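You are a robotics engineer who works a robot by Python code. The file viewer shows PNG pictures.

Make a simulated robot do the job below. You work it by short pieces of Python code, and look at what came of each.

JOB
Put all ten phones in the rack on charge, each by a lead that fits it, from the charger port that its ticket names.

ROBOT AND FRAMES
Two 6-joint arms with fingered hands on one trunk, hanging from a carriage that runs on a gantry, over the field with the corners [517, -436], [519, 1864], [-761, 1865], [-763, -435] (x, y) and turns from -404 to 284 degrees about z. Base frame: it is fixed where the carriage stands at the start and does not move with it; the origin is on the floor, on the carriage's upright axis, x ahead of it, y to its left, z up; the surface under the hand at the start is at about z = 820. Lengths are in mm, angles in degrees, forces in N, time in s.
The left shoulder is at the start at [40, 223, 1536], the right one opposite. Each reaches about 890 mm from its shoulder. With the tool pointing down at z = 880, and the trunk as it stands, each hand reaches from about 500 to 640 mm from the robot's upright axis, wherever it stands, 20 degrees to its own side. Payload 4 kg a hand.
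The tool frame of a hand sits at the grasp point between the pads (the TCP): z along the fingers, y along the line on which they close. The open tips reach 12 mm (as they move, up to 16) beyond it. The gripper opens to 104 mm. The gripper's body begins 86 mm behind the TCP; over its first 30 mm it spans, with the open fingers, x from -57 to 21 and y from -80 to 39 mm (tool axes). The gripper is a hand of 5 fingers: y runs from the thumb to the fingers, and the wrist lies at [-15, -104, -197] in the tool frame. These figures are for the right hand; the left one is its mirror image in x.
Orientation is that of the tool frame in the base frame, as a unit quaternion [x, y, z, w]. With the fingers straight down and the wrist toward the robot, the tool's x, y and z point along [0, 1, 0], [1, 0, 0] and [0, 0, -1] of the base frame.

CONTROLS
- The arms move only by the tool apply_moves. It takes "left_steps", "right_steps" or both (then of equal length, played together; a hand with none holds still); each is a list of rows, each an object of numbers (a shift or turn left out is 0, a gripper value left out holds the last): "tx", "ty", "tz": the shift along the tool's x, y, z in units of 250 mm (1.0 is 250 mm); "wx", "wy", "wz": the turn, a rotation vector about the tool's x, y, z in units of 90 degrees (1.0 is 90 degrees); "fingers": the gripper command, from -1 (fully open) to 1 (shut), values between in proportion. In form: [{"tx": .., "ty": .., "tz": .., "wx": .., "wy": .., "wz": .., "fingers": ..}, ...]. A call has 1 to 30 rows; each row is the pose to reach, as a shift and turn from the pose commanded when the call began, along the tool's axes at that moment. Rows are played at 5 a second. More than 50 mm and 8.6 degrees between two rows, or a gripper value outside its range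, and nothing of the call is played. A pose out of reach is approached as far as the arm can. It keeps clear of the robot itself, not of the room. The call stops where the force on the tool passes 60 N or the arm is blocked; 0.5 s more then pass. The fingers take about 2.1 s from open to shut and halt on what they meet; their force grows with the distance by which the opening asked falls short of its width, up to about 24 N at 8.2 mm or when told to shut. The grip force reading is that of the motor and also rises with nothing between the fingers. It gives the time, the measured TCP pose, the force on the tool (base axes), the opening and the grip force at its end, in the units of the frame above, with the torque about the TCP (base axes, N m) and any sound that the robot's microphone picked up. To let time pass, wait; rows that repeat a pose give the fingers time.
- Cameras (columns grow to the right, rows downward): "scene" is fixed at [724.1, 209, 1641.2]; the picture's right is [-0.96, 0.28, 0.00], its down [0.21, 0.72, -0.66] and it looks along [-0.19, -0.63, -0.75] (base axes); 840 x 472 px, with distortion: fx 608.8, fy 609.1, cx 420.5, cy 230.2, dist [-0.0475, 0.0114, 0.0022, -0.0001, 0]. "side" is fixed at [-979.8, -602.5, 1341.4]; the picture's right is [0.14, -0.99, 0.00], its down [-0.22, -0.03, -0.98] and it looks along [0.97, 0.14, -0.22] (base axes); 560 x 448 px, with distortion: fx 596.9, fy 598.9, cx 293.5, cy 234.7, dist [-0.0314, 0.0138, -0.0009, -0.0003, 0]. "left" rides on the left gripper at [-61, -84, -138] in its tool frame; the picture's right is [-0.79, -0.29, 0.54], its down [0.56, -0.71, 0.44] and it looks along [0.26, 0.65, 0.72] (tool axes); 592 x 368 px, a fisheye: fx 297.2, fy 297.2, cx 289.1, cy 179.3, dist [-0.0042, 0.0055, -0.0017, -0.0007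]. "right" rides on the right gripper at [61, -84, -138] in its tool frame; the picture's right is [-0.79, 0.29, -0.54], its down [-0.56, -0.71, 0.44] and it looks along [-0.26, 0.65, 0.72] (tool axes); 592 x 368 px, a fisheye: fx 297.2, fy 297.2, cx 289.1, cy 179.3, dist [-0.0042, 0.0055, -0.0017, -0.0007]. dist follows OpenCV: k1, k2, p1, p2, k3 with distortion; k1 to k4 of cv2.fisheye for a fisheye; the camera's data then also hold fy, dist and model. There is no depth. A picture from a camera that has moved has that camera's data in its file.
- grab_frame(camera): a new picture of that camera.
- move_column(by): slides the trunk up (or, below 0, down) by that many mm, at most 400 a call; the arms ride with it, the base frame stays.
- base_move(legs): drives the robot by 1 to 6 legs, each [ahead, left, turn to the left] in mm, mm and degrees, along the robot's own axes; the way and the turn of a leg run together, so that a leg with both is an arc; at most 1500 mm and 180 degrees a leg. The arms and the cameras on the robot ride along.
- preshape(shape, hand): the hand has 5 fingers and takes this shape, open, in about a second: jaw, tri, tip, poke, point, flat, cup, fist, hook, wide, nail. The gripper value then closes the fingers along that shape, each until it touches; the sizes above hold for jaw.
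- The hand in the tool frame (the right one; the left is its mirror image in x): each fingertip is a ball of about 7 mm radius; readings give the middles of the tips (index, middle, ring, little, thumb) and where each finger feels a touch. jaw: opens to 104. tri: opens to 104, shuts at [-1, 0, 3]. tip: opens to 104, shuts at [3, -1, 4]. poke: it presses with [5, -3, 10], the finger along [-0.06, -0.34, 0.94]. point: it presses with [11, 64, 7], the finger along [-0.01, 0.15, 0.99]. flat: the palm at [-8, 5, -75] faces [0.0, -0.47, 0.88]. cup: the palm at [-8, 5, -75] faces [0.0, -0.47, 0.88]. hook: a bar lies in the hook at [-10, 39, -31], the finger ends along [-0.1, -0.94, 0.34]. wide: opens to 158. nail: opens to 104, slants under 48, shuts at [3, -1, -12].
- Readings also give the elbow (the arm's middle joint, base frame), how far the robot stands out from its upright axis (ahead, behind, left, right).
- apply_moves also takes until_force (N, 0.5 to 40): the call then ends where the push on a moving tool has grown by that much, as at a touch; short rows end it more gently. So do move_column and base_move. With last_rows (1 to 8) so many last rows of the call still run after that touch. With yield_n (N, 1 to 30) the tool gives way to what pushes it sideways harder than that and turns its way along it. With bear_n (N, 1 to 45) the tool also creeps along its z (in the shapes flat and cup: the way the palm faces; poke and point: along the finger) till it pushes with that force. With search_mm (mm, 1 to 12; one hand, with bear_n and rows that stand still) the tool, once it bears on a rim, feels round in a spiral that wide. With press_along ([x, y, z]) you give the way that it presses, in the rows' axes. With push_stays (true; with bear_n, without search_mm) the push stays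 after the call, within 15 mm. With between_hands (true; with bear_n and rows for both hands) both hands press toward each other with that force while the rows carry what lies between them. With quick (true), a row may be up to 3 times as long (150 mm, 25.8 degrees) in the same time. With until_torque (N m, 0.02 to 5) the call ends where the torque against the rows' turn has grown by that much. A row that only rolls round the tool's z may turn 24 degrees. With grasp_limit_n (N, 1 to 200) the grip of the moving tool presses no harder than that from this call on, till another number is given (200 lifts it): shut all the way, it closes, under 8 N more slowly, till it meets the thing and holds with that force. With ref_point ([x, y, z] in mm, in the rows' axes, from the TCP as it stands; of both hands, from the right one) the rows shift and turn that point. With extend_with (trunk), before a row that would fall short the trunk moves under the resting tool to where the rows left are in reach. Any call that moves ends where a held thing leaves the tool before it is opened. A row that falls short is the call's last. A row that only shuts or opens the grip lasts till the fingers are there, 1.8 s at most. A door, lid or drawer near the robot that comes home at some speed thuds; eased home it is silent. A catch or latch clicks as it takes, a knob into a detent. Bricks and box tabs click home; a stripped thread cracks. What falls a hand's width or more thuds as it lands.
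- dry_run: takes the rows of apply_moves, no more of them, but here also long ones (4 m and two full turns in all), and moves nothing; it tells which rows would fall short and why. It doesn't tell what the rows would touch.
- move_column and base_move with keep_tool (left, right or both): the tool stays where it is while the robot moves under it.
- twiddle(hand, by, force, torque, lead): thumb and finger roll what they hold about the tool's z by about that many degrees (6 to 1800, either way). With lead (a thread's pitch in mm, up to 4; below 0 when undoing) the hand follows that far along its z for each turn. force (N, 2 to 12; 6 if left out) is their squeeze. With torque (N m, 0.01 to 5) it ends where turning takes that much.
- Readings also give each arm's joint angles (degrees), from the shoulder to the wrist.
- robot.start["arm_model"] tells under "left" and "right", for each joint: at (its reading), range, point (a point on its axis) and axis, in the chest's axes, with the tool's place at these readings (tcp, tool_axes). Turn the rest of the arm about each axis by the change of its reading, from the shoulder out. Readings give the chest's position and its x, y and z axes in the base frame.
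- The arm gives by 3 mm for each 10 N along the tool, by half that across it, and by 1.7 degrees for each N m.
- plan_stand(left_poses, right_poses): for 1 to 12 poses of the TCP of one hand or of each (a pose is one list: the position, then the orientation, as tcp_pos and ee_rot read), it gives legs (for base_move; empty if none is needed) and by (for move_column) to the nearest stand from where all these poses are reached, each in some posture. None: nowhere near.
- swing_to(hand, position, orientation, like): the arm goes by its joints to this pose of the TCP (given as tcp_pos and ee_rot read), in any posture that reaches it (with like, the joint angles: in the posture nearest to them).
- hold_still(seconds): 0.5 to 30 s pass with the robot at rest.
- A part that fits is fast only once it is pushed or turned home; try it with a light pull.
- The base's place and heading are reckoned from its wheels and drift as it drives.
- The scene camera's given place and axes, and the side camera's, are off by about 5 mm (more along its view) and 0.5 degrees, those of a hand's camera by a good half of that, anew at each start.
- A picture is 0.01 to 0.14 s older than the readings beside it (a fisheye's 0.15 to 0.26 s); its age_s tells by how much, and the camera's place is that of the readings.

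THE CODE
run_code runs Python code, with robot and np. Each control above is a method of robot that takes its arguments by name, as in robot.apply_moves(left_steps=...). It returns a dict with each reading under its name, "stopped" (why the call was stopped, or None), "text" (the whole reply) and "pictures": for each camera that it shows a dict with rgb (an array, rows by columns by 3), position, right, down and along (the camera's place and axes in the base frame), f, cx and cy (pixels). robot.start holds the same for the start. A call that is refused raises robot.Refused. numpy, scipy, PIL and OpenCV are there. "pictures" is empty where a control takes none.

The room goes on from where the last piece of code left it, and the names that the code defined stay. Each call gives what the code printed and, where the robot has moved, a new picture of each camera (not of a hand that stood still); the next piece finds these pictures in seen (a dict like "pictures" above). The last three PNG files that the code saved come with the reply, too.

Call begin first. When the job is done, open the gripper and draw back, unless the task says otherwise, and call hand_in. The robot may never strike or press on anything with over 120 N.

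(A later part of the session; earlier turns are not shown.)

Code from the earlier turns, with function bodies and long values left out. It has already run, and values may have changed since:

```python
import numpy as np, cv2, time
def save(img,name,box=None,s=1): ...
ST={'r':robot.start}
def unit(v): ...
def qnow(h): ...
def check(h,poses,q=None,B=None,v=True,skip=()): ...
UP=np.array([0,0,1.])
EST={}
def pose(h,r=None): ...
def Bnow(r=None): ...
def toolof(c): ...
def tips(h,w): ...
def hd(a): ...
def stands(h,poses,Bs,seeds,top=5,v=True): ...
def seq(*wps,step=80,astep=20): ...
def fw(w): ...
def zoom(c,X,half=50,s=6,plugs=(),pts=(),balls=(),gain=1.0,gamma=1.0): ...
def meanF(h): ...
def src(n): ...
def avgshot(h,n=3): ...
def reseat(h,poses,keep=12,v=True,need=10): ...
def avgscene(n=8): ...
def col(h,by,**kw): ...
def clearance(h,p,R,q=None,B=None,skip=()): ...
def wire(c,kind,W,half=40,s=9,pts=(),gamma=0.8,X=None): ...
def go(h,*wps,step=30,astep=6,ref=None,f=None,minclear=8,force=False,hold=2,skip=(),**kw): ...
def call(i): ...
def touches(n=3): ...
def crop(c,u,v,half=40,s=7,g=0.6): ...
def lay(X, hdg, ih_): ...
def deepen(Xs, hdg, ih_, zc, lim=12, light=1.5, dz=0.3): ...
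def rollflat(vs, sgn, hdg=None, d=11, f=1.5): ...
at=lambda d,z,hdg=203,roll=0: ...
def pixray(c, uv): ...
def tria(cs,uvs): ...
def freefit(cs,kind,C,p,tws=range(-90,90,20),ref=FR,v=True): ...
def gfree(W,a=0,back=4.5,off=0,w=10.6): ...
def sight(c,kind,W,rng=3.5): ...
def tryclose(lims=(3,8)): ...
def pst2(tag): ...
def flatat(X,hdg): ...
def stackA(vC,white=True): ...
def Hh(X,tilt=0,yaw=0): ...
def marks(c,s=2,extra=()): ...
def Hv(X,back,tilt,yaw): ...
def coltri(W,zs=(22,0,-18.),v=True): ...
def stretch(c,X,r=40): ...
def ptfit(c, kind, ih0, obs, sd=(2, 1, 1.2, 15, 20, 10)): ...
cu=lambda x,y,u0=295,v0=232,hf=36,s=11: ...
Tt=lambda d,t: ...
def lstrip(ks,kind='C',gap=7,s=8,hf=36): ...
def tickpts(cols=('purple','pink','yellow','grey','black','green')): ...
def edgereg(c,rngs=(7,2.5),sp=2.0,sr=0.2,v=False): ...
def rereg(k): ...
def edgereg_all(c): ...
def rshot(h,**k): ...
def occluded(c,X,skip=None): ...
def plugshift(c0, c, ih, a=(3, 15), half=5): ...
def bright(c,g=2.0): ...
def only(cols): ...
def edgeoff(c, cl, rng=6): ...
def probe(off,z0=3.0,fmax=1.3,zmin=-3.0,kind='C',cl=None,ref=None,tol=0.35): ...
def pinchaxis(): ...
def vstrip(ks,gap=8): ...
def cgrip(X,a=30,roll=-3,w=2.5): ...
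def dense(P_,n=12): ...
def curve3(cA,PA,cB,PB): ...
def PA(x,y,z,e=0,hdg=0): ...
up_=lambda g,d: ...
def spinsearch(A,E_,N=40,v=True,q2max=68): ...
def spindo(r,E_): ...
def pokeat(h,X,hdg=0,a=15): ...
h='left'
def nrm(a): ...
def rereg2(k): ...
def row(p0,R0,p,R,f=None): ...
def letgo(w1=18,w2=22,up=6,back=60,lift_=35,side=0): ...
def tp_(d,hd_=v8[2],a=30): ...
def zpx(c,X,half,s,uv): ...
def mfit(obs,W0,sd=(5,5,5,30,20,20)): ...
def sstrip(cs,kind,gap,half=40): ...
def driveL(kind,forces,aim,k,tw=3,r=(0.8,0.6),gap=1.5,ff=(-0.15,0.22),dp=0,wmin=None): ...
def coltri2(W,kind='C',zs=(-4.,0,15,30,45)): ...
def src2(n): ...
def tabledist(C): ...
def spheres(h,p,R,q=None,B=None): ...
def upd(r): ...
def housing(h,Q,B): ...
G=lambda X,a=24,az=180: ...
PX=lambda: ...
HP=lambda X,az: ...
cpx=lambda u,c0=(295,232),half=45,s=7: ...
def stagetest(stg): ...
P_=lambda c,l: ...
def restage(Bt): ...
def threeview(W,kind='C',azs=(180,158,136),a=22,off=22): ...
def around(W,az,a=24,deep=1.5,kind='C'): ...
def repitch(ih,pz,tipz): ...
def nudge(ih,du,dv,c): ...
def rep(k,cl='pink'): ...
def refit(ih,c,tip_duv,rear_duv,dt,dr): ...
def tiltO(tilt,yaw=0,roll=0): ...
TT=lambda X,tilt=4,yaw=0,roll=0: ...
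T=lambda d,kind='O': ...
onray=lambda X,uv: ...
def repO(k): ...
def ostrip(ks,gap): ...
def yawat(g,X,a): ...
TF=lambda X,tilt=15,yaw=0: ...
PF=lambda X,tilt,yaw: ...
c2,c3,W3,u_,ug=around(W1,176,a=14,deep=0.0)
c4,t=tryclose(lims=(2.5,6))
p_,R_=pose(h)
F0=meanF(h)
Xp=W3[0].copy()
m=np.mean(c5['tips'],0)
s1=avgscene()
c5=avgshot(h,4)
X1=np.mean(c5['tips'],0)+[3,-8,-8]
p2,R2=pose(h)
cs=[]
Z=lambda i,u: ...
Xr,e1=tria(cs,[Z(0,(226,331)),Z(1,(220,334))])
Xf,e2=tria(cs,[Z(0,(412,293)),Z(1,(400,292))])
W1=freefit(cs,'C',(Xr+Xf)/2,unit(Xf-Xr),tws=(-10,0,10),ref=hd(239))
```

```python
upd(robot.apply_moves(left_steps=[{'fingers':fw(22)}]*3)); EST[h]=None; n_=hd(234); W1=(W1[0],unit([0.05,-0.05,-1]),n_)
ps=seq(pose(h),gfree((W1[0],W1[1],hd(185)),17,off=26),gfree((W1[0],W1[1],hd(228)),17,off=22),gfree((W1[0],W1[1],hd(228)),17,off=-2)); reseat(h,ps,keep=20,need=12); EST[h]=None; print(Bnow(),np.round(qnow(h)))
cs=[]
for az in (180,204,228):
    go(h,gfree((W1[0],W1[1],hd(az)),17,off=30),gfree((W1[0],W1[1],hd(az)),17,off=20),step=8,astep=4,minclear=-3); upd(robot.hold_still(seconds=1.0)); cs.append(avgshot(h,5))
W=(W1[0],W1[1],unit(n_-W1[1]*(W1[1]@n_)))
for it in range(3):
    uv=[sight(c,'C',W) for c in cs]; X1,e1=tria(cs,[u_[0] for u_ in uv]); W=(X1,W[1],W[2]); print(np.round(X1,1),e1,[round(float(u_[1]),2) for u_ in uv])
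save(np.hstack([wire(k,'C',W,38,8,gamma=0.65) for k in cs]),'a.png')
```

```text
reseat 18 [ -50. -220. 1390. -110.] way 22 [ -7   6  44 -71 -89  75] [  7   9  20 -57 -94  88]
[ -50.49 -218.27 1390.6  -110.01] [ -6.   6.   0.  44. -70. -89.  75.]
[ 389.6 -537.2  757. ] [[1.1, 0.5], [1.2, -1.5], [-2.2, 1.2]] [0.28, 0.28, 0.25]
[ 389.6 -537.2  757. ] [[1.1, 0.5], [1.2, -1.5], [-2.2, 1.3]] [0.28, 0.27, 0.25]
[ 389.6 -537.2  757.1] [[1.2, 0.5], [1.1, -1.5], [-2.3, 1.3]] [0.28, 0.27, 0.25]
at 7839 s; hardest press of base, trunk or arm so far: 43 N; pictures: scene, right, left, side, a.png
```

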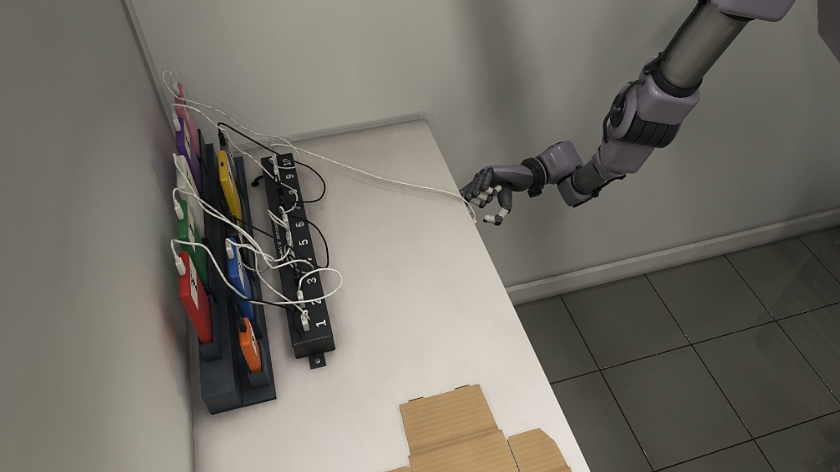

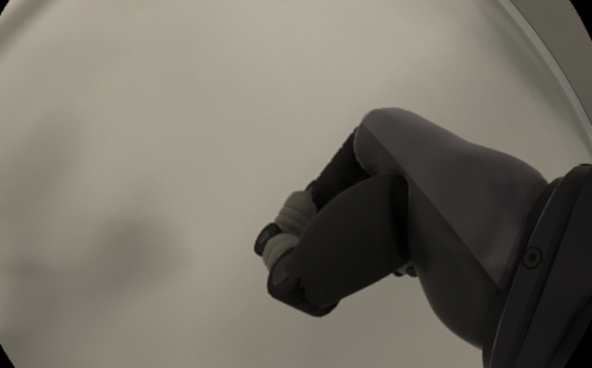

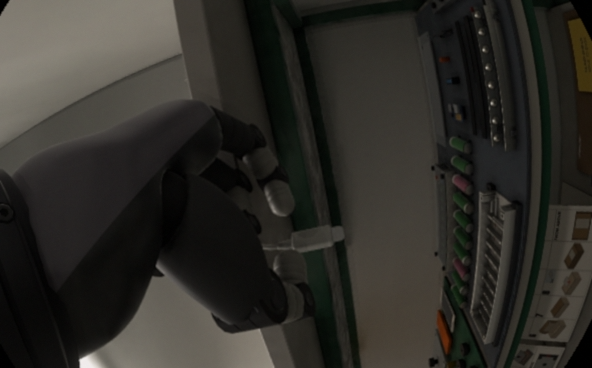

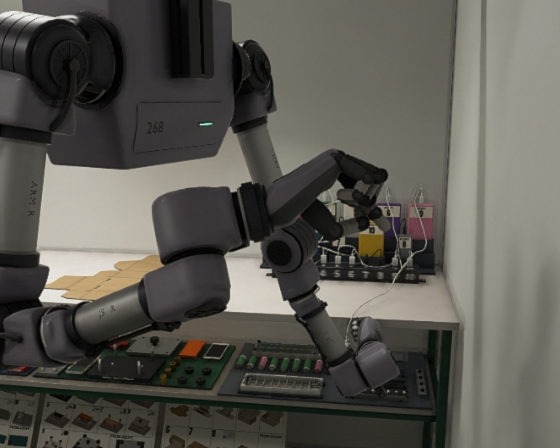

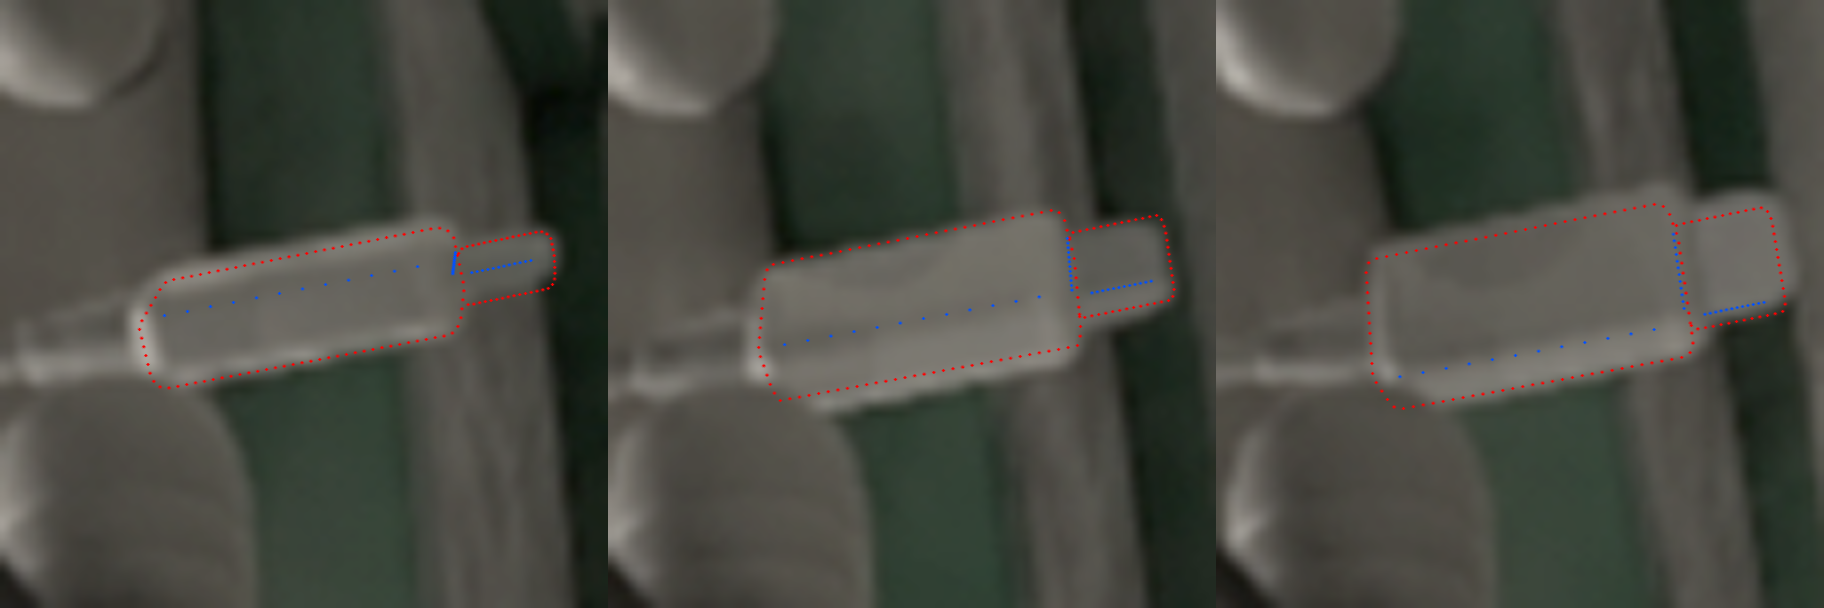

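```python
for n in ['around','gfree','tryclose','threeview','tria','zpx','widefit']:
    try: print(src(n))
    except Exception as e: print(n,e)
print(W)
print(qnow('left'),Bnow())
```

```text
#754 def around(W,az,a=24,deep=1.5,kind='C'):
    Wg=(W[0],W[1],hd(az)); g=gfree(Wg,a,off=-deep); o=check(h,seq(pose(h),g,step=20,astep=8),v=False); C_,r_=spheres(h,*g,o['q'],Bnow()); d_=tabledist(C_)-r_; print('slab',round(d_.min()),int(d_.argmin())); assert d_.min()>6
    goal=g[1].T@(W[0]-g[0]); go(h,gfree(Wg,a,off=16),step=5,astep=2,minclear=-6); upd(robot.hold_still(seconds=0.8)); c2=avgshot(h,4); u_,s_,x_=sight(c2,kind,W)
    d_=pixray(c2,u_); X2=c2['position']+d_*((W[0]-c2['position'])@d_); tl=toolof(c2); dd=tl[1].T@(X2-tl[0])-goal; print(goal,X2,dd)
    rel(h,tl[1]@dd,n=8); upd(robot.hold_still(seconds=1.5)); c3=avgshot(h,4); tl3=toolof(c3); W3=(X2,W[1],W[2]); u_,s_,x_=sight(c3,kind,W3); ug=proj(c3,tl3[0]+tl3[1]@goal); print('now',tl3[1].T@(X2-tl3[0]),u_,x_,ug,ST['r'].get(h+'_touch'),LEANS[-1:])
    return c2,c3,W3,u_,ug

#468 def gfree(W,a=0,back=4.5,off=0,w=10.6): 
    g=gpose2(h,W[0]-back*W[1],W[1],W[2],a,w); return g[0]-off*g[1][:,2],g[1]

#476 def tryclose(lims=(3,8)):
    for l_ in lims: upd(robot.apply_moves(**{h+'_steps':[{'fingers':1.0}]*6},grasp_limit_n=l_)); EST[h]=None
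    c4=avgshot(h); t=touches(); print(*t); return c4,t

#753 def threeview(W,kind='C',azs=(180,158,136),a=22,off=22):
    cs=[]; p_,R_=pose(h); go(h,(p_-26*R_[:,2],R_),step=5,minclear=-6)
    for az in azs:
        go(h,gfree((W[0],-UP,hd(az)),a,off=off+10),gfree((W[0],-UP,hd(az)),a,off=off),step=8,astep=4,minclear=-6); upd(robot.hold_still(seconds=1.0)); cs.append(avgshot(h,5))
    for it in range(2):
        uv=[sight(c,kind,W) for c in cs]; X1,e1=tria(cs,[u_[0] for u_ in uv]); W=(X1,W[1],W[2]); print(np.round(X1,1),e1,[round(float(u_[1]),2) for u_ in uv])
    return W,cs

#467 def tria(cs,uvs):
    A=np.zeros((3,3)); b=np.zeros(3)
    for c,uv in zip(cs,uvs): d=pixray(c,np.array(uv,float)); P=np.eye(3)-np.outer(d,d); A+=P; b+=P@c['position']
    X=np.linalg.solve(A,b); return X,[np.round(proj(c,X)-uv,1).tolist() for c,uv in zip(cs,uvs)]

#673 def zpx(c,X,half,s,uv):
    q=np.round(proj(c,np.array(X,float))).astype(int); return q-half+(np.array(uv,float)+0.5)/s-0.5

#270 def widefit(cs,kind,ih0,sd=(1.5,0.8,1.2,14,14,7),wt=0.0012,tw=(-10,0,10),pt=(-18,-9,0,9),top=3,v=True):
    h=cs[0]['hand']; tp=ST['r'][h+'_fingertips']; occ=fingerocc(cs[0],h,tp); cts=[toolcam(c) for c in cs]; sd=np.array(sd,float)
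    m=(np.array(tp[0])+np.array(tp[4]))/2; o=ih0[0]+ih0[1]*((m-ih0[0])@ih0[1])
    for c in cts: grads(c,1.2); grads(c,0.9); grads(c,0.6)
    def f(x,sig): return -np.mean([escore2(c,kind,*pertp(ih0,x,o),sig,occ) for c in cts])+wt*np.sum((x/sd)**2)
    out=[]
    for p_ in pt:
        x=min([np.array([a,b,0,t,p_,r_],float) for a in (-1.5,0,1.5) for b in (-1,0,1) for t in tw for r_ in (-6,0,6)],key=lambda x:f(x,1.2)); st=np.array([.8,.6,.8,5,4,3.])
        for sig in (0.9,0.6):
            s_=minimize(f,x,args=(sig,),method='Nelder-Mead',options=dict(initial_simplex=np.vstack([x,x+np.diag(st)]),xatol=0.04,fatol=1e-5,maxfev=300)); x=s_.x; st=st*0.6
        out.append((s_.fun,x))
    out.sort(key=lambda t:t[0])
    if v: print(' wide',[(round(float(-a),3),np.round(x,1).tolist()) for a,x in out])
    return pertp(ih0,out[0][1],o)

(array([ 389.63, -537.16,  757.05]), array([ 0.05, -0.05, -1.  ]), array([-0.59, -0.81,  0.01]))
[  8.9   8.2   0.   20.  -57.9 -95.6  86.4] [ -50.39 -218.47 1390.6  -110.01]
at 7839 s; hardest press of base, trunk or arm so far: 43 N; pictures: none, as the robot has not moved
```

```python
for az in (228,222,215,205):
  for a in (6,10,14,17,22):
    Wg=(W[0],W[1],hd(az)); g=gfree(Wg,a,off=-1.5)
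    try:
        o=check(h,seq(pose(h),g,step=20,astep=8),v=False); C_,r_=spheres(h,*g,o['q'],Bnow()); d_=tabledist(C_)-r_
        print(az,a,'slab',round(d_.min(),1),int(d_.argmin()),np.round(o['q']),{k:v for k,v in o.items() if k not in('q',)} if a==17 and az==228 else '')
    except Exception as e: print(az,a,e)
print(src('spheres')); print(src('gpose2'))
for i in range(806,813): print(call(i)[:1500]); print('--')
```

```text
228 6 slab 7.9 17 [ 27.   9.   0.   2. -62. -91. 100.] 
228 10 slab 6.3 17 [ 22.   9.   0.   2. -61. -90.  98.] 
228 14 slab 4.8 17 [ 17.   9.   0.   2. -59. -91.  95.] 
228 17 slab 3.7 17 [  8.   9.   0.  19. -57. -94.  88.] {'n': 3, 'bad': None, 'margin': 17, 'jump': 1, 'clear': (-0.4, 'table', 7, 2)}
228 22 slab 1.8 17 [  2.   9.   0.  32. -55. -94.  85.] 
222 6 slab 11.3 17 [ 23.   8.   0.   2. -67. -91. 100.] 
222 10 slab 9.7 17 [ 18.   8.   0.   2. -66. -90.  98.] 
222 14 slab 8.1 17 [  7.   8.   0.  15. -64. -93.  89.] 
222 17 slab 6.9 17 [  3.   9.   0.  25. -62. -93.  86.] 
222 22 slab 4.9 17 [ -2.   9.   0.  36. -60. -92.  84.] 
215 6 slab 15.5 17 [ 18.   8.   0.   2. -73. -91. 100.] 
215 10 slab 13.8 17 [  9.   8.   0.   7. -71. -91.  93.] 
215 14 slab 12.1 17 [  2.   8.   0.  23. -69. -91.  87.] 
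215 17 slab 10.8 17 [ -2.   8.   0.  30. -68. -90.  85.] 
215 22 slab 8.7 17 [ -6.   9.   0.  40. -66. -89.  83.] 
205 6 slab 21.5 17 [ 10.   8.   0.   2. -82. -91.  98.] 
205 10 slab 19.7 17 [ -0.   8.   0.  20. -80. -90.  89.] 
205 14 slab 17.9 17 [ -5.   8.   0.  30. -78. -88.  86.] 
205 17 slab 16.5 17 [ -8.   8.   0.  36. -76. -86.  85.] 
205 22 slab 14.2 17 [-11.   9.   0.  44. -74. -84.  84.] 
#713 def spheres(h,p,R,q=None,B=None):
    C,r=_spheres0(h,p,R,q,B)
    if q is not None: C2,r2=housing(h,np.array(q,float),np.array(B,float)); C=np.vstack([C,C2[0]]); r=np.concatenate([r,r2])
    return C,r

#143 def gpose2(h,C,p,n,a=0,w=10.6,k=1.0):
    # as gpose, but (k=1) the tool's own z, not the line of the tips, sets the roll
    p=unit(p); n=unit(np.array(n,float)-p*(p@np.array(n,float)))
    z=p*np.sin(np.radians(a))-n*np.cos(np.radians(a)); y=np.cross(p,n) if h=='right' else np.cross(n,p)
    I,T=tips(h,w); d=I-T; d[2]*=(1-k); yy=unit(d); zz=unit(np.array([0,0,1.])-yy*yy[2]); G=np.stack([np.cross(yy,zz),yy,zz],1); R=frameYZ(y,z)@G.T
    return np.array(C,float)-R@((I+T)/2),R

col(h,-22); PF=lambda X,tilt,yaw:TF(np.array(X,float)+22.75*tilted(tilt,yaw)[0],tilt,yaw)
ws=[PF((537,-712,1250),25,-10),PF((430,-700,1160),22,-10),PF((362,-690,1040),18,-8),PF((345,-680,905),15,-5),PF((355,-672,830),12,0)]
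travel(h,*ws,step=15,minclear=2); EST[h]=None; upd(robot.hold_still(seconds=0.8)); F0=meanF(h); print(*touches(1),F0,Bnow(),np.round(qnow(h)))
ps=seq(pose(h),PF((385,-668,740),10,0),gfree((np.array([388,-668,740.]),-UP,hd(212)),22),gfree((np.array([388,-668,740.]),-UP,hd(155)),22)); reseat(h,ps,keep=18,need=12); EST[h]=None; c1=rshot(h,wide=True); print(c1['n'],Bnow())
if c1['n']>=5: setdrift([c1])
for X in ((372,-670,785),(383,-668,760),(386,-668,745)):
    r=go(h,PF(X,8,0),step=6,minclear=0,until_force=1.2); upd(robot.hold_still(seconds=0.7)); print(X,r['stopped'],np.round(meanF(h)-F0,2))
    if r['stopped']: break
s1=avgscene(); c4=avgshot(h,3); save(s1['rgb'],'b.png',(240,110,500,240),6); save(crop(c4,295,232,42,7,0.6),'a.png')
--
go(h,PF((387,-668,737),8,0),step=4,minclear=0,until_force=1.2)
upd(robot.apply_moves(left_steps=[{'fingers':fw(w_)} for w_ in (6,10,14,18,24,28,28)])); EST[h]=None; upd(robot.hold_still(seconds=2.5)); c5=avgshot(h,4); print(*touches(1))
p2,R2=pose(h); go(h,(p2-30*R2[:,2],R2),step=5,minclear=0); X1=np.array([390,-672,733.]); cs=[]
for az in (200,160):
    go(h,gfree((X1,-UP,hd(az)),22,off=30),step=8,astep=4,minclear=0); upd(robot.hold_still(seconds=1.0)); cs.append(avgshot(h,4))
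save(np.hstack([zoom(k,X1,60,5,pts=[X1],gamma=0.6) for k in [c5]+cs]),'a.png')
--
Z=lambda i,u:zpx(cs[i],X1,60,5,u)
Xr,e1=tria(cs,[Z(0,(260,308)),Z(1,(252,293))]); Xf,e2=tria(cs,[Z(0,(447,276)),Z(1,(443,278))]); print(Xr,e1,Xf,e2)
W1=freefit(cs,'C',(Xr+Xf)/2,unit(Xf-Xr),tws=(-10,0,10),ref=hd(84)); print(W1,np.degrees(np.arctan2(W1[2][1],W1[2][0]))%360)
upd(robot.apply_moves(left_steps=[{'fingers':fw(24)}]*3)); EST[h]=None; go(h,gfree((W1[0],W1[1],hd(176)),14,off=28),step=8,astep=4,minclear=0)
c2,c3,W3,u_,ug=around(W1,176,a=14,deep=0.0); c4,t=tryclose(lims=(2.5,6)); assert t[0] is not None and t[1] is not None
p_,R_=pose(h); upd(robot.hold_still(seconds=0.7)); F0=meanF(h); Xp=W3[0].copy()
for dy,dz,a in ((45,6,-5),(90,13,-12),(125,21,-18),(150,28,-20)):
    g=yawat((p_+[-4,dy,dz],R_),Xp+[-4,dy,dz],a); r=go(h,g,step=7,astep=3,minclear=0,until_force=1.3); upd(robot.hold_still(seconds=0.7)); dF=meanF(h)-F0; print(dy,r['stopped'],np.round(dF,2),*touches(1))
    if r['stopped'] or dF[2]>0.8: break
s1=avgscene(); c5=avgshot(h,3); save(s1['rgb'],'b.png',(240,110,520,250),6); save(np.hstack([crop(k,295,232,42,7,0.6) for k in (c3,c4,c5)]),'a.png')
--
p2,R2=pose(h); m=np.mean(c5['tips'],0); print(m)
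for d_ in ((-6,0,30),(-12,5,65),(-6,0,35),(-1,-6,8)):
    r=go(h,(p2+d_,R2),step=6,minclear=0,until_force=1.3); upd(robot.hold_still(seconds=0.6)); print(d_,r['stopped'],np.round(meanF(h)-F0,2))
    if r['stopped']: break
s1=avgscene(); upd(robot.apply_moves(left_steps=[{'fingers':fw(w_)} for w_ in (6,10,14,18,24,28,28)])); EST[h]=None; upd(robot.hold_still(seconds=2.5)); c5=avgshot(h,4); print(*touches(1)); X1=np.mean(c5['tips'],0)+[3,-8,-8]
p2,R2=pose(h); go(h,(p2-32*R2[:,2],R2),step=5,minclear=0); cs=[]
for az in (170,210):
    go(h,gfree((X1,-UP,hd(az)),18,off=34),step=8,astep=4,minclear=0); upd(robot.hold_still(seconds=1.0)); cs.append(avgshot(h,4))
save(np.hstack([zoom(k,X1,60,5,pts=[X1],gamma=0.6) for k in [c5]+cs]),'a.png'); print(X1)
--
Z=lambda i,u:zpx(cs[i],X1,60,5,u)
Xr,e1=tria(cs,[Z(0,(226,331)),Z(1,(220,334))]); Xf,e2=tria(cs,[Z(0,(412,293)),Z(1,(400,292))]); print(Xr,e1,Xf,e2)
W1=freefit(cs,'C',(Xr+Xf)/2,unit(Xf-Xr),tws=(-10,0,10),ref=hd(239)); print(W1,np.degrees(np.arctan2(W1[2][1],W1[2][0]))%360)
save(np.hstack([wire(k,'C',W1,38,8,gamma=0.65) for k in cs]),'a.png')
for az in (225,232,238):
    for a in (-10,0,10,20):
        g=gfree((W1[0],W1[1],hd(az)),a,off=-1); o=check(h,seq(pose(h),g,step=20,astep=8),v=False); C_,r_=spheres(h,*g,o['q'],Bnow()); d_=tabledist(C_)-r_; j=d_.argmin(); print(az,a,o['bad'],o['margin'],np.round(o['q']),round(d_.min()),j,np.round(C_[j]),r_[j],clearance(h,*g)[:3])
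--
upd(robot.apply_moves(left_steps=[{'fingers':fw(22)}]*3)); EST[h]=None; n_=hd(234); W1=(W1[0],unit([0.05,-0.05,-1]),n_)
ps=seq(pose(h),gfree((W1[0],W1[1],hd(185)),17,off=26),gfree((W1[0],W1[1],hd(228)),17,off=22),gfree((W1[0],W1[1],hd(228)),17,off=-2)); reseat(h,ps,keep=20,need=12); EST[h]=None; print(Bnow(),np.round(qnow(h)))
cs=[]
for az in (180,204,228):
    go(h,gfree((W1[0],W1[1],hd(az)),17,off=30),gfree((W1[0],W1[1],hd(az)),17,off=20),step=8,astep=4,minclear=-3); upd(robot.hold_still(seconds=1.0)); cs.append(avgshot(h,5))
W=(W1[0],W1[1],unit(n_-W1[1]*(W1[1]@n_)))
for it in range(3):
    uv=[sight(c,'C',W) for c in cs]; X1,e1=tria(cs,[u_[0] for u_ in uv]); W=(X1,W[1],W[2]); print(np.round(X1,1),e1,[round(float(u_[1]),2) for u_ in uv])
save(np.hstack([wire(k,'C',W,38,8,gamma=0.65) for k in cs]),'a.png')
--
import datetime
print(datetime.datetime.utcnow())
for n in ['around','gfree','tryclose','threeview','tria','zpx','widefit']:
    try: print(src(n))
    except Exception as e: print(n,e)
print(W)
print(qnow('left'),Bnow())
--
at 7839 s; hardest press of base, trunk or arm so far: 43 N; pictures: none, as the robot has not moved
```

```python
s_=src('around').split(' ',1)[1].replace('d_.min()>6','d_.min()>3'); exec(s_)
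go(h,gfree((W[0],W[1],hd(226)),13,off=20),step=6,astep=2,minclear=-6)
c2,c3,W3,u_,ug=around(W,226,a=13,deep=1.5)
print(qnow(h))
save(np.hstack([wire(k,'C',W3,38,8,gamma=0.65) for k in (c2,c3)]+[crop(c3,295,232,38,8,0.6)]),'a.png')
```

```text
Traceback (most recent call last):
  File "code814", line 2, in <module>
    go(h,gfree((W[0],W[1],hd(226)),13,off=20),step=6,astep=2,minclear=-6)
    ~~^^^^^^^^^^^^^^^^^^^^^^^^^^^^^^^^^^^^^^^^^^^^^^^^^^^^^^^^^^^^^^^^^^^
  File "code295", line 10, in go
    if not force and (o['bad'] or o['clear'][0]<min(minclear,c0-0.5) or o['jump']>45): raise RuntimeError('path refused %s'%o)
                                                                                       ^^^^^^^^^^^^^^^^^^^^^^^^^^^^^^^^^^^^^^^
RuntimeError: path refused {'n': 3, 'bad': (2, 30), 'margin': 0, 'jump': 7, 'clear': (15.0, 'table', 7, 0), 'q': array([ 19.,   8.,   0.,   2., -62., -92.,  95.])}
at 7839 s; hardest press of base, trunk or arm so far: 43 N; pictures: none, as the robot has not moved
```

```python
print(src('reseat')); print(src('stands')); print(src('go'))
print(pose(h), Bnow())
```

```text
#139 def reseat(h,poses,keep=12,v=True,need=10):
    q0=qnow(h); ps=[pose(h)]+list(poses); cur=stands(h,ps[1:],Bnow()[None],[q0],v=False)
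    if cur and cur[0][0]>=keep and Bnow()[0]<208 and np.abs(cur[0][5]-q0).max()<45: print('stay',round(cur[0][0])); return
    out=[o for o in stands(h,ps,GRID[h],[q0],v=False) if o[0]>=need]; B0=Bnow(); out.sort(key=lambda o:-(min(o[0],28)-np.linalg.norm(o[1][:3]-B0[:3])/80-abs(o[1][3]-B0[3])/10))
    for o in out[:60]:
        res=[(track(h,o[1],tf),tf) for tf in ((False,) if B0[0]>206 else (True,False))]; (m,q),tf=max(res,key=lambda r:r[0][0])
        if m>=min(8,marginb(h,q0[None])[0]-1) and np.abs(q-o[5]).max()<5:
            print('reseat',round(o[0]),o[1],'way',round(m),np.round(o[5][JI]).astype(int),np.round(o[6][JI]).astype(int))
            goto_base(o[1][0],o[1][1],o[1][3],o[1][2],tf,keep_tool=h); return
    raise RuntimeError('no stand to slide to (%d)'%len(out))

#19 def stands(h,poses,Bs,seeds,top=5,v=True):
    out=[]
    for s in seeds:
        idx=np.arange(len(Bs)); Q=np.repeat(np.array(s,float)[None],len(Bs),0); M=np.full(len(Bs),99.); C=np.full(len(Bs),999.); S5=np.full(len(Bs),99.); Q0=None
        for i,(p,R) in enumerate(poses):
            Qn,E=ikb(h,p,R,Bs[idx],Q,25 if i==0 else 10); ok=E<1.5
            if i>0: ok&=np.abs(Qn-Q).max(1)<60
            else: Q0=Qn.copy()
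            M=np.minimum(M,marginb(h,Qn)); C=np.minimum(C,armclear(h,Qn,Bs[idx])); S5=np.minimum(S5,np.abs(Qn[:,5]))
            idx,Q,M,C,S5,Q0=idx[ok],Qn[ok],M[ok],C[ok],S5[ok],Q0[ok]
            if len(idx)==0: break
        for k in range(len(idx)): out.append((min(M[k],C[k]/2,S5[k]*1.5),Bs[idx[k]],M[k],C[k],S5[k],Q0[k],Q[k]))
    out.sort(key=lambda o:-o[0])
    if v:
        for o in out[:top]: print(round(o[0]),o[1],'margin',round(o[2]),'clear',round(o[3]),'q5',round(o[4]),np.round(o[5][JI]).astype(int),np.round(o[6][JI]).astype(int))
    return out

#295 def go(h,*wps,step=30,astep=6,ref=None,f=None,minclear=8,force=False,hold=2,skip=(),**kw):
    ps=path(h,*wps,step=step,astep=astep,ref=ref); o=check(h,ps,v=False,skip=skip)
    c0=clearance(h,*pose(h),qnow(h),Bnow(),skip)[0]
    if not force and (o['bad'] or o['clear'][0]<min(minclear,c0-0.5) or o['jump']>45): raise RuntimeError('path refused %s'%o)
    ps=ps+[ps[-1]]*hold
    r=play(h,ps,f,**kw); p,R=mpose(h)
    e=np.linalg.norm(p-ps[-1][0]); ea=np.linalg.norm(logR(R.T@ps[-1][1])); short=[l for l in r['text'].split('\n') if 'out of reach' in l]
    if short or (not r['stopped'] and (e>15 or ea>4)): EST[h]=None; raise RuntimeError('fell short by %.1f %.1f %s'%(e,ea,short))
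    return r

(array([ 383.93, -539.78,  767.37]), array([[-0.05,  0.75,  0.65],
       [ 0.43, -0.58,  0.7 ],
       [ 0.9 ,  0.31, -0.3 ]])) [ -50.39 -218.47 1390.6  -110.01]
at 7839 s; hardest press of base, trunk or arm so far: 43 N; pictures: none, as the robot has not moved
```

```python
print(src('col'))
ps=seq(pose(h),gfree((W[0],W[1],hd(226)),13,off=20),gfree((W[0],W[1],hd(226)),13,off=-2),gfree((W[0]+[0,0,15],W[1],hd(180)),13,off=-2))
Bs=np.array([Bnow()+[0,0,dz,0] for dz in (0,-10,-20,-30,-45)])
o=stands(h,ps,Bs,[qnow(h)])
```

```text
#196 def col(h,by,**kw):
    r=upd(robot.move_column(by=float(by),**kw)); EST[h]=None; return r

15 [ -50.39 -218.47 1370.6  -110.01] margin 15 clear 148 q5 78 [   3    9   34  -58 -100   80] [-23  11  52 -96 -78  84]
14 [ -50.39 -218.47 1380.6  -110.01] margin 14 clear 150 q5 78 [  6   9  28 -58 -98  83] [-22  11  48 -97 -78  86]
14 [ -50.39 -218.47 1360.6  -110.01] margin 14 clear 144 q5 78 [   1    9   39  -58 -101   77] [-25  12  56 -95 -78  81]
11 [ -50.39 -218.47 1345.6  -110.01] margin 11 clear 136 q5 78 [  -2   10   45  -58 -104   73] [-27  12  61 -94 -78  78]
at 7839 s; hardest press of base, trunk or arm so far: 43 N; pictures: none, as the robot has not moved
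```

```python
col(h,-18,keep_tool='left'); print(Bnow(),qnow(h))
go(h,gfree((W[0],W[1],hd(226)),13,off=20),step=6,astep=2,minclear=-6)
c2,c3,W3,u_,ug=around(W,226,a=13,deep=1.5)
print(qnow(h))
save(np.hstack([wire(k,'C',W3,38,8,gamma=0.65) for k in (c2,c3)]+[crop(c3,295,232,38,8,0.6)]),'a.png')
```

```text
[ -49.59 -219.27 1372.4  -110.01] [  3.2   8.7   0.   32.9 -57.7 -99.4  80.1]
slab 6 17
[ -7.92  -2.07 -13.04] [ 389.76 -536.98  756.27] [-1.64  0.18 18.38]
now [ -8.06  -1.81 -12.72] [290.74 229.82] [0.73 0.11] [290.33 231.61] None []
[  5.8   9.    0.   22.4 -60.  -97.1  84.1]
at 7848 s; hardest press of base, trunk or arm so far: 43 N; pictures: scene, right, left, side, a.png
```

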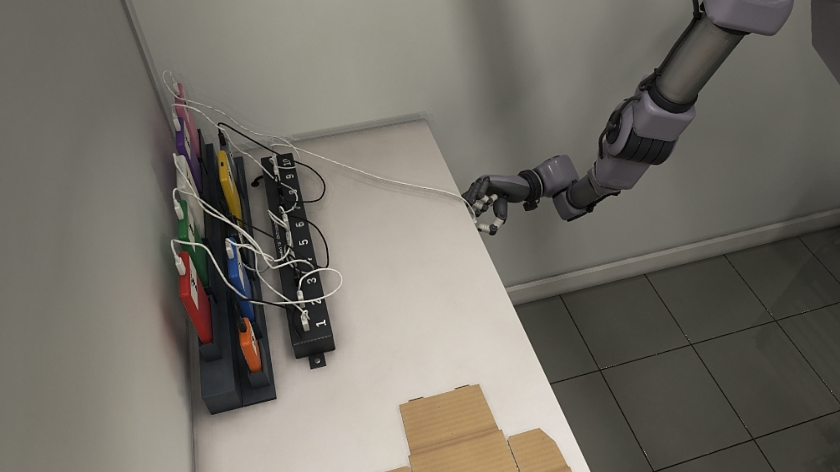

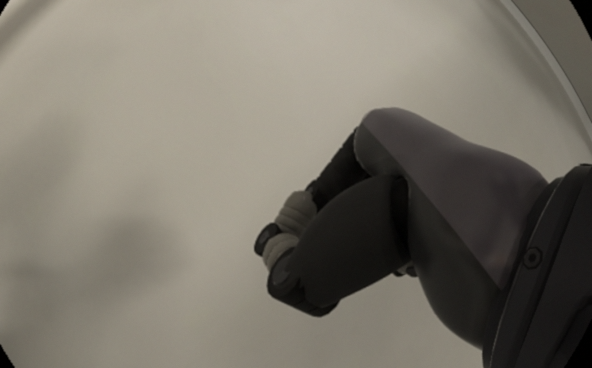

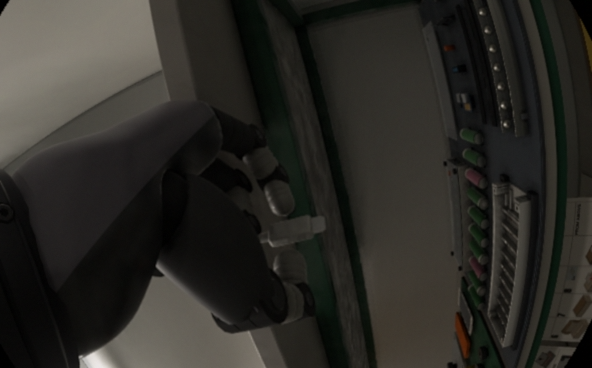

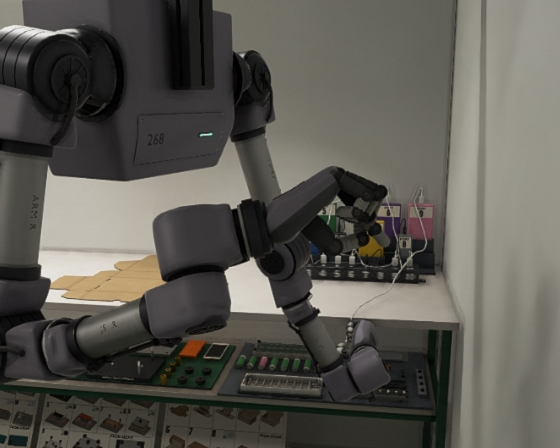

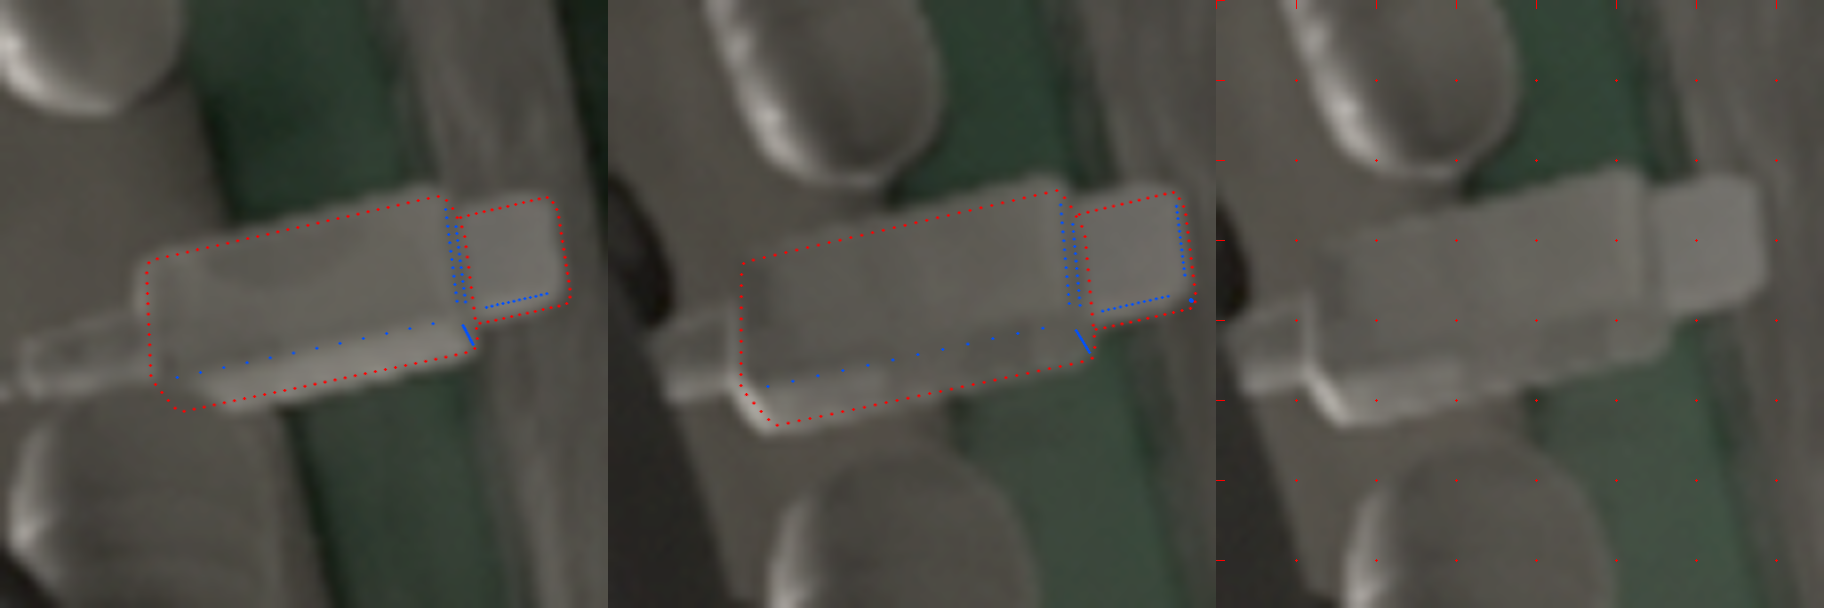

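```python
uv=[sight(c,'C',W3) for c in (c2,c3)]; X1,e1=tria([c2,c3],[u_[0] for u_ in uv]); tl3=toolof(c3); print(X1,e1,tl3[1].T@(X1-tl3[0]),[u_[1:] for u_ in uv])
uv4=[sight(c,'C',W) for c in cs]; X4,e4=tria(cs+[c2,c3],[u_[0] for u_ in uv4+uv]); print(X4,e4,tl3[1].T@(X4-tl3[0]))
print(src('sight')); print(np.round(ST['r']['left_fingertips'],1)); print(tips(h,10.6))
Wf=freefit([c2,c3],'C',W3[0],W3[1],tws=(-15,0,15),ref=hd(234)); print(Wf,np.degrees(np.arctan2(Wf[2][1],Wf[2][0]))%360,tl3[1].T@(Wf[0]-tl3[0]))
save(np.hstack([wire(k,'C',Wf,38,8,gamma=0.65) for k in (c2,c3)]),'a.png')
```

```text
[ 385.62 -539.15  754.91] [[0.3, -0.6], [-0.3, 0.6]] [ -9.8   -3.91 -16.75] [(np.float64(0.23656671557686698), array([-0.05, -0.02])), (np.float64(0.21322522012416764), array([0.73, 0.11]))]
[ 389.98 -537.17  756.78] [[1.8, 0.6], [1.7, -1.6], [-1.8, 0.9], [-0.9, -0.4], [-0.9, 1.1]] [ -7.68  -1.37 -12.81]
#474 def sight(c,kind,W,rng=3.5):
    d=unit(W[0]-c['position']); e1=unit(np.cross(d,UP)); e2=np.cross(d,e1); occ=fingerocc(c,c['hand'],c['ft'])
    f=lambda x,sig:-escore2(c,kind,W[0]+x[0]*e1+x[1]*e2,W[1],W[2],sig,occ)
    x=min([np.array([a,b]) for a in np.arange(-rng,rng+.1,0.5) for b in np.arange(-rng,rng+.1,0.5)],key=lambda x:f(x,0.8)); s_=minimize(f,x,args=(0.6,),method='Nelder-Mead',options=dict(initial_simplex=np.vstack([x,x+0.3*np.eye(2)]),xatol=0.02))
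    X=W[0]+s_.x[0]*e1+s_.x[1]*e2; return proj(c,X),-s_.fun,s_.x

[[ -6.9  17.1 -12.1]
 [  9.3  -4.6 -47.2]
 [ 25.7  -7.1 -54.5]
 [ 42.2  -8.7 -61.3]
 [ -0.1 -19.1 -12.7]]
(array([ -6.96,  11.5 , -12.1 ]), array([ -0.4, -13.4, -13. ]))
[(0.251, [1.5, -2.3, 4.2, 8.7, -9.9, -4.5]), (0.251, [1.4, -2.2, 4.0, 8.6, -9.9, -4.5]), (0.246, [0.2, -0.9, 1.4, 11.2, -2.4, -0.0])]
(array([ 385.52, -539.06,  754.67]), array([-0.12, -0.13, -0.98]), array([-0.7 , -0.69,  0.18])) 224.8557555876659 [ -9.98  -4.11 -16.7 ]
at 7848 s; hardest press of base, trunk or arm so far: 43 N; pictures: a.png
```

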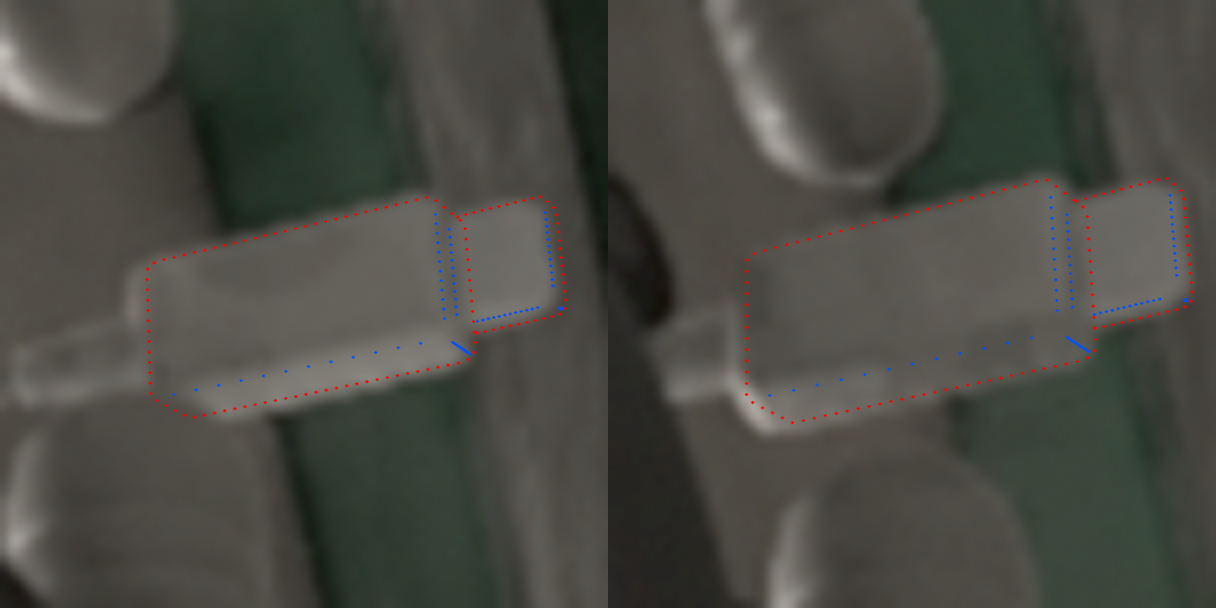

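```python
g0=pose(h); Xm=(W3[0]+Wf[0])/2; cv=[]
go(h,(g0[0]-12*g0[1][:,2],g0[1]),step=4,minclear=-6); g1=pose(h)
for a_ in (-25,-50,-25,0):
    go(h,yawat(g1,Xm,a_),step=5,astep=4,minclear=-6); upd(robot.hold_still(seconds=1.2)); cv.append(avgshot(h,5))
Wg=freefit(cv,'C',Xm,unit([-0.03,-0.07,-1]),tws=(-15,0,15),ref=hd(230)); print(Wg,np.degrees(np.arctan2(Wg[2][1],Wg[2][0]))%360,tl3[1].T@(Wg[0]-tl3[0]))
uv=[sight(c,'C',Wg) for c in cv]; X1,e1=tria(cv,[u_[0] for u_ in uv]); print(X1,e1,tl3[1].T@(X1-tl3[0]))
save(np.hstack([wire(k,'C',Wg,34,7,gamma=0.65) for k in cv]),'a.png')
```

```text
[(0.212, [-0.8, 1.3, -1.7, 2.4, 4.0, 1.1]), (0.212, [-0.8, 1.4, -1.7, 2.5, 3.9, 1.1]), (0.211, [-0.8, 1.3, -1.7, 1.8, 4.5, 1.1])]
(array([ 389.79, -537.52,  756.15]), array([ 0.03, -0.03, -1.  ]), array([-0.67, -0.74,  0.  ])) 227.67765668836003 [ -8.38  -1.49 -13.05]
[ 389.74 -537.24  756.4 ] [[0.8, 1.0], [-0.0, 0.2], [0.5, -1.5], [-1.2, 0.5]] [ -8.04  -1.62 -12.94]
at 7865 s; hardest press of base, trunk or arm so far: 43 N; pictures: scene, left, side, a.png
```

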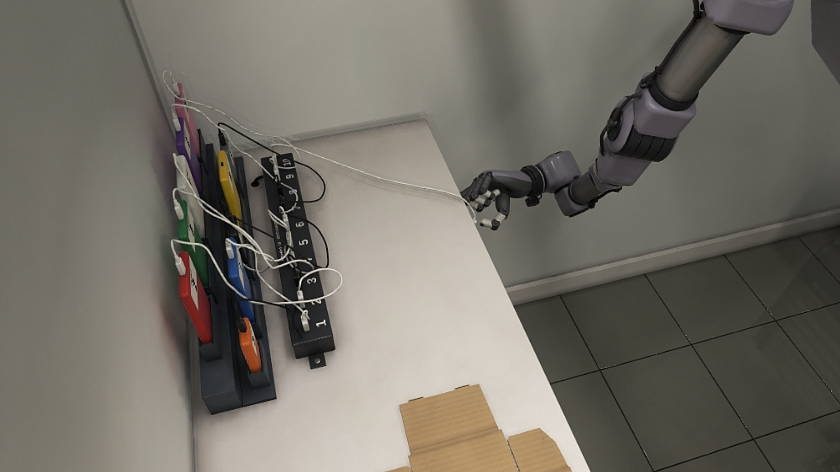

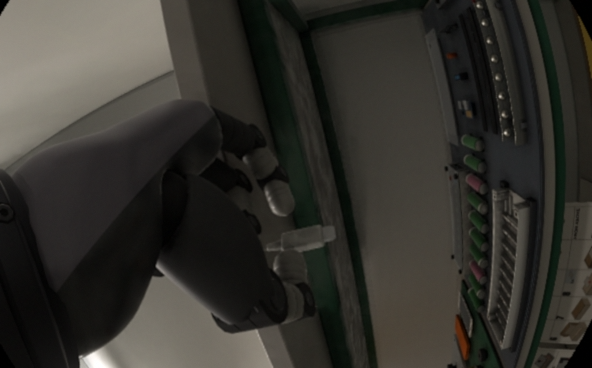

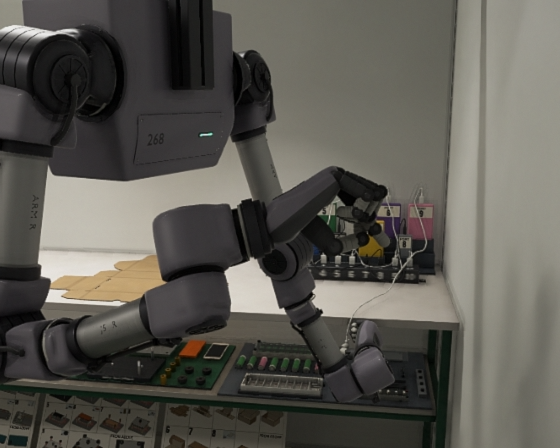

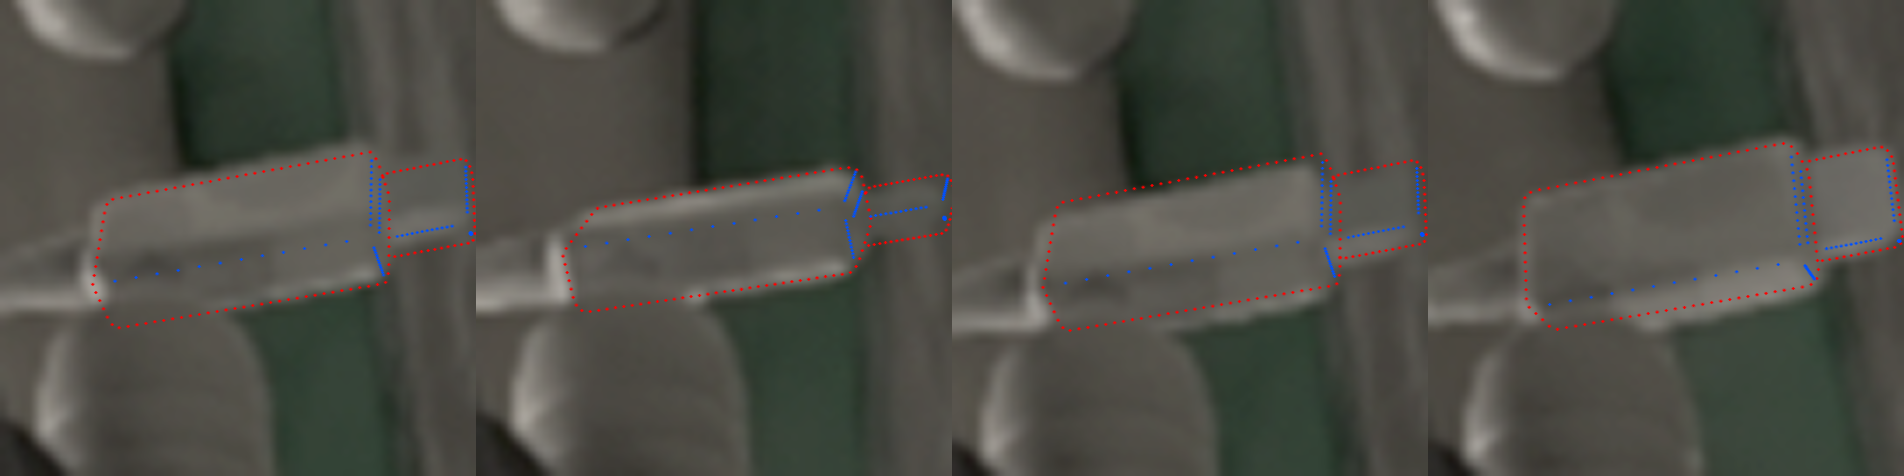

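```python
go(h,(g0[0]-0.3*g0[1][:,2],g0[1]),step=3,minclear=-6); upd(robot.hold_still(seconds=2.5)); c3=avgshot(h,4); tl3=toolof(c3); u_,s_,x_=sight(c3,'C',Wg); print(u_,x_,tl3[1].T@(Wg[0]-tl3[0]))
c4,t=tryclose(lims=(2.5,3))
save(np.hstack([crop(k,295,232,42,7,0.6) for k in (c3,c4)]),'a.png')
```

```text
[290.36 231.53] [ 0.6  -0.39] [ -7.49  -1.78 -11.33]
[ -4.9   3.  -12.9] [ -0.5  -9.2 -12.8] 4.4 [[-7.1, 7.6, -12.1], [-0.3, -12.5, -12.4]]
at 7875 s; hardest press of base, trunk or arm so far: 43 N; pictures: scene, left, side, a.png
```

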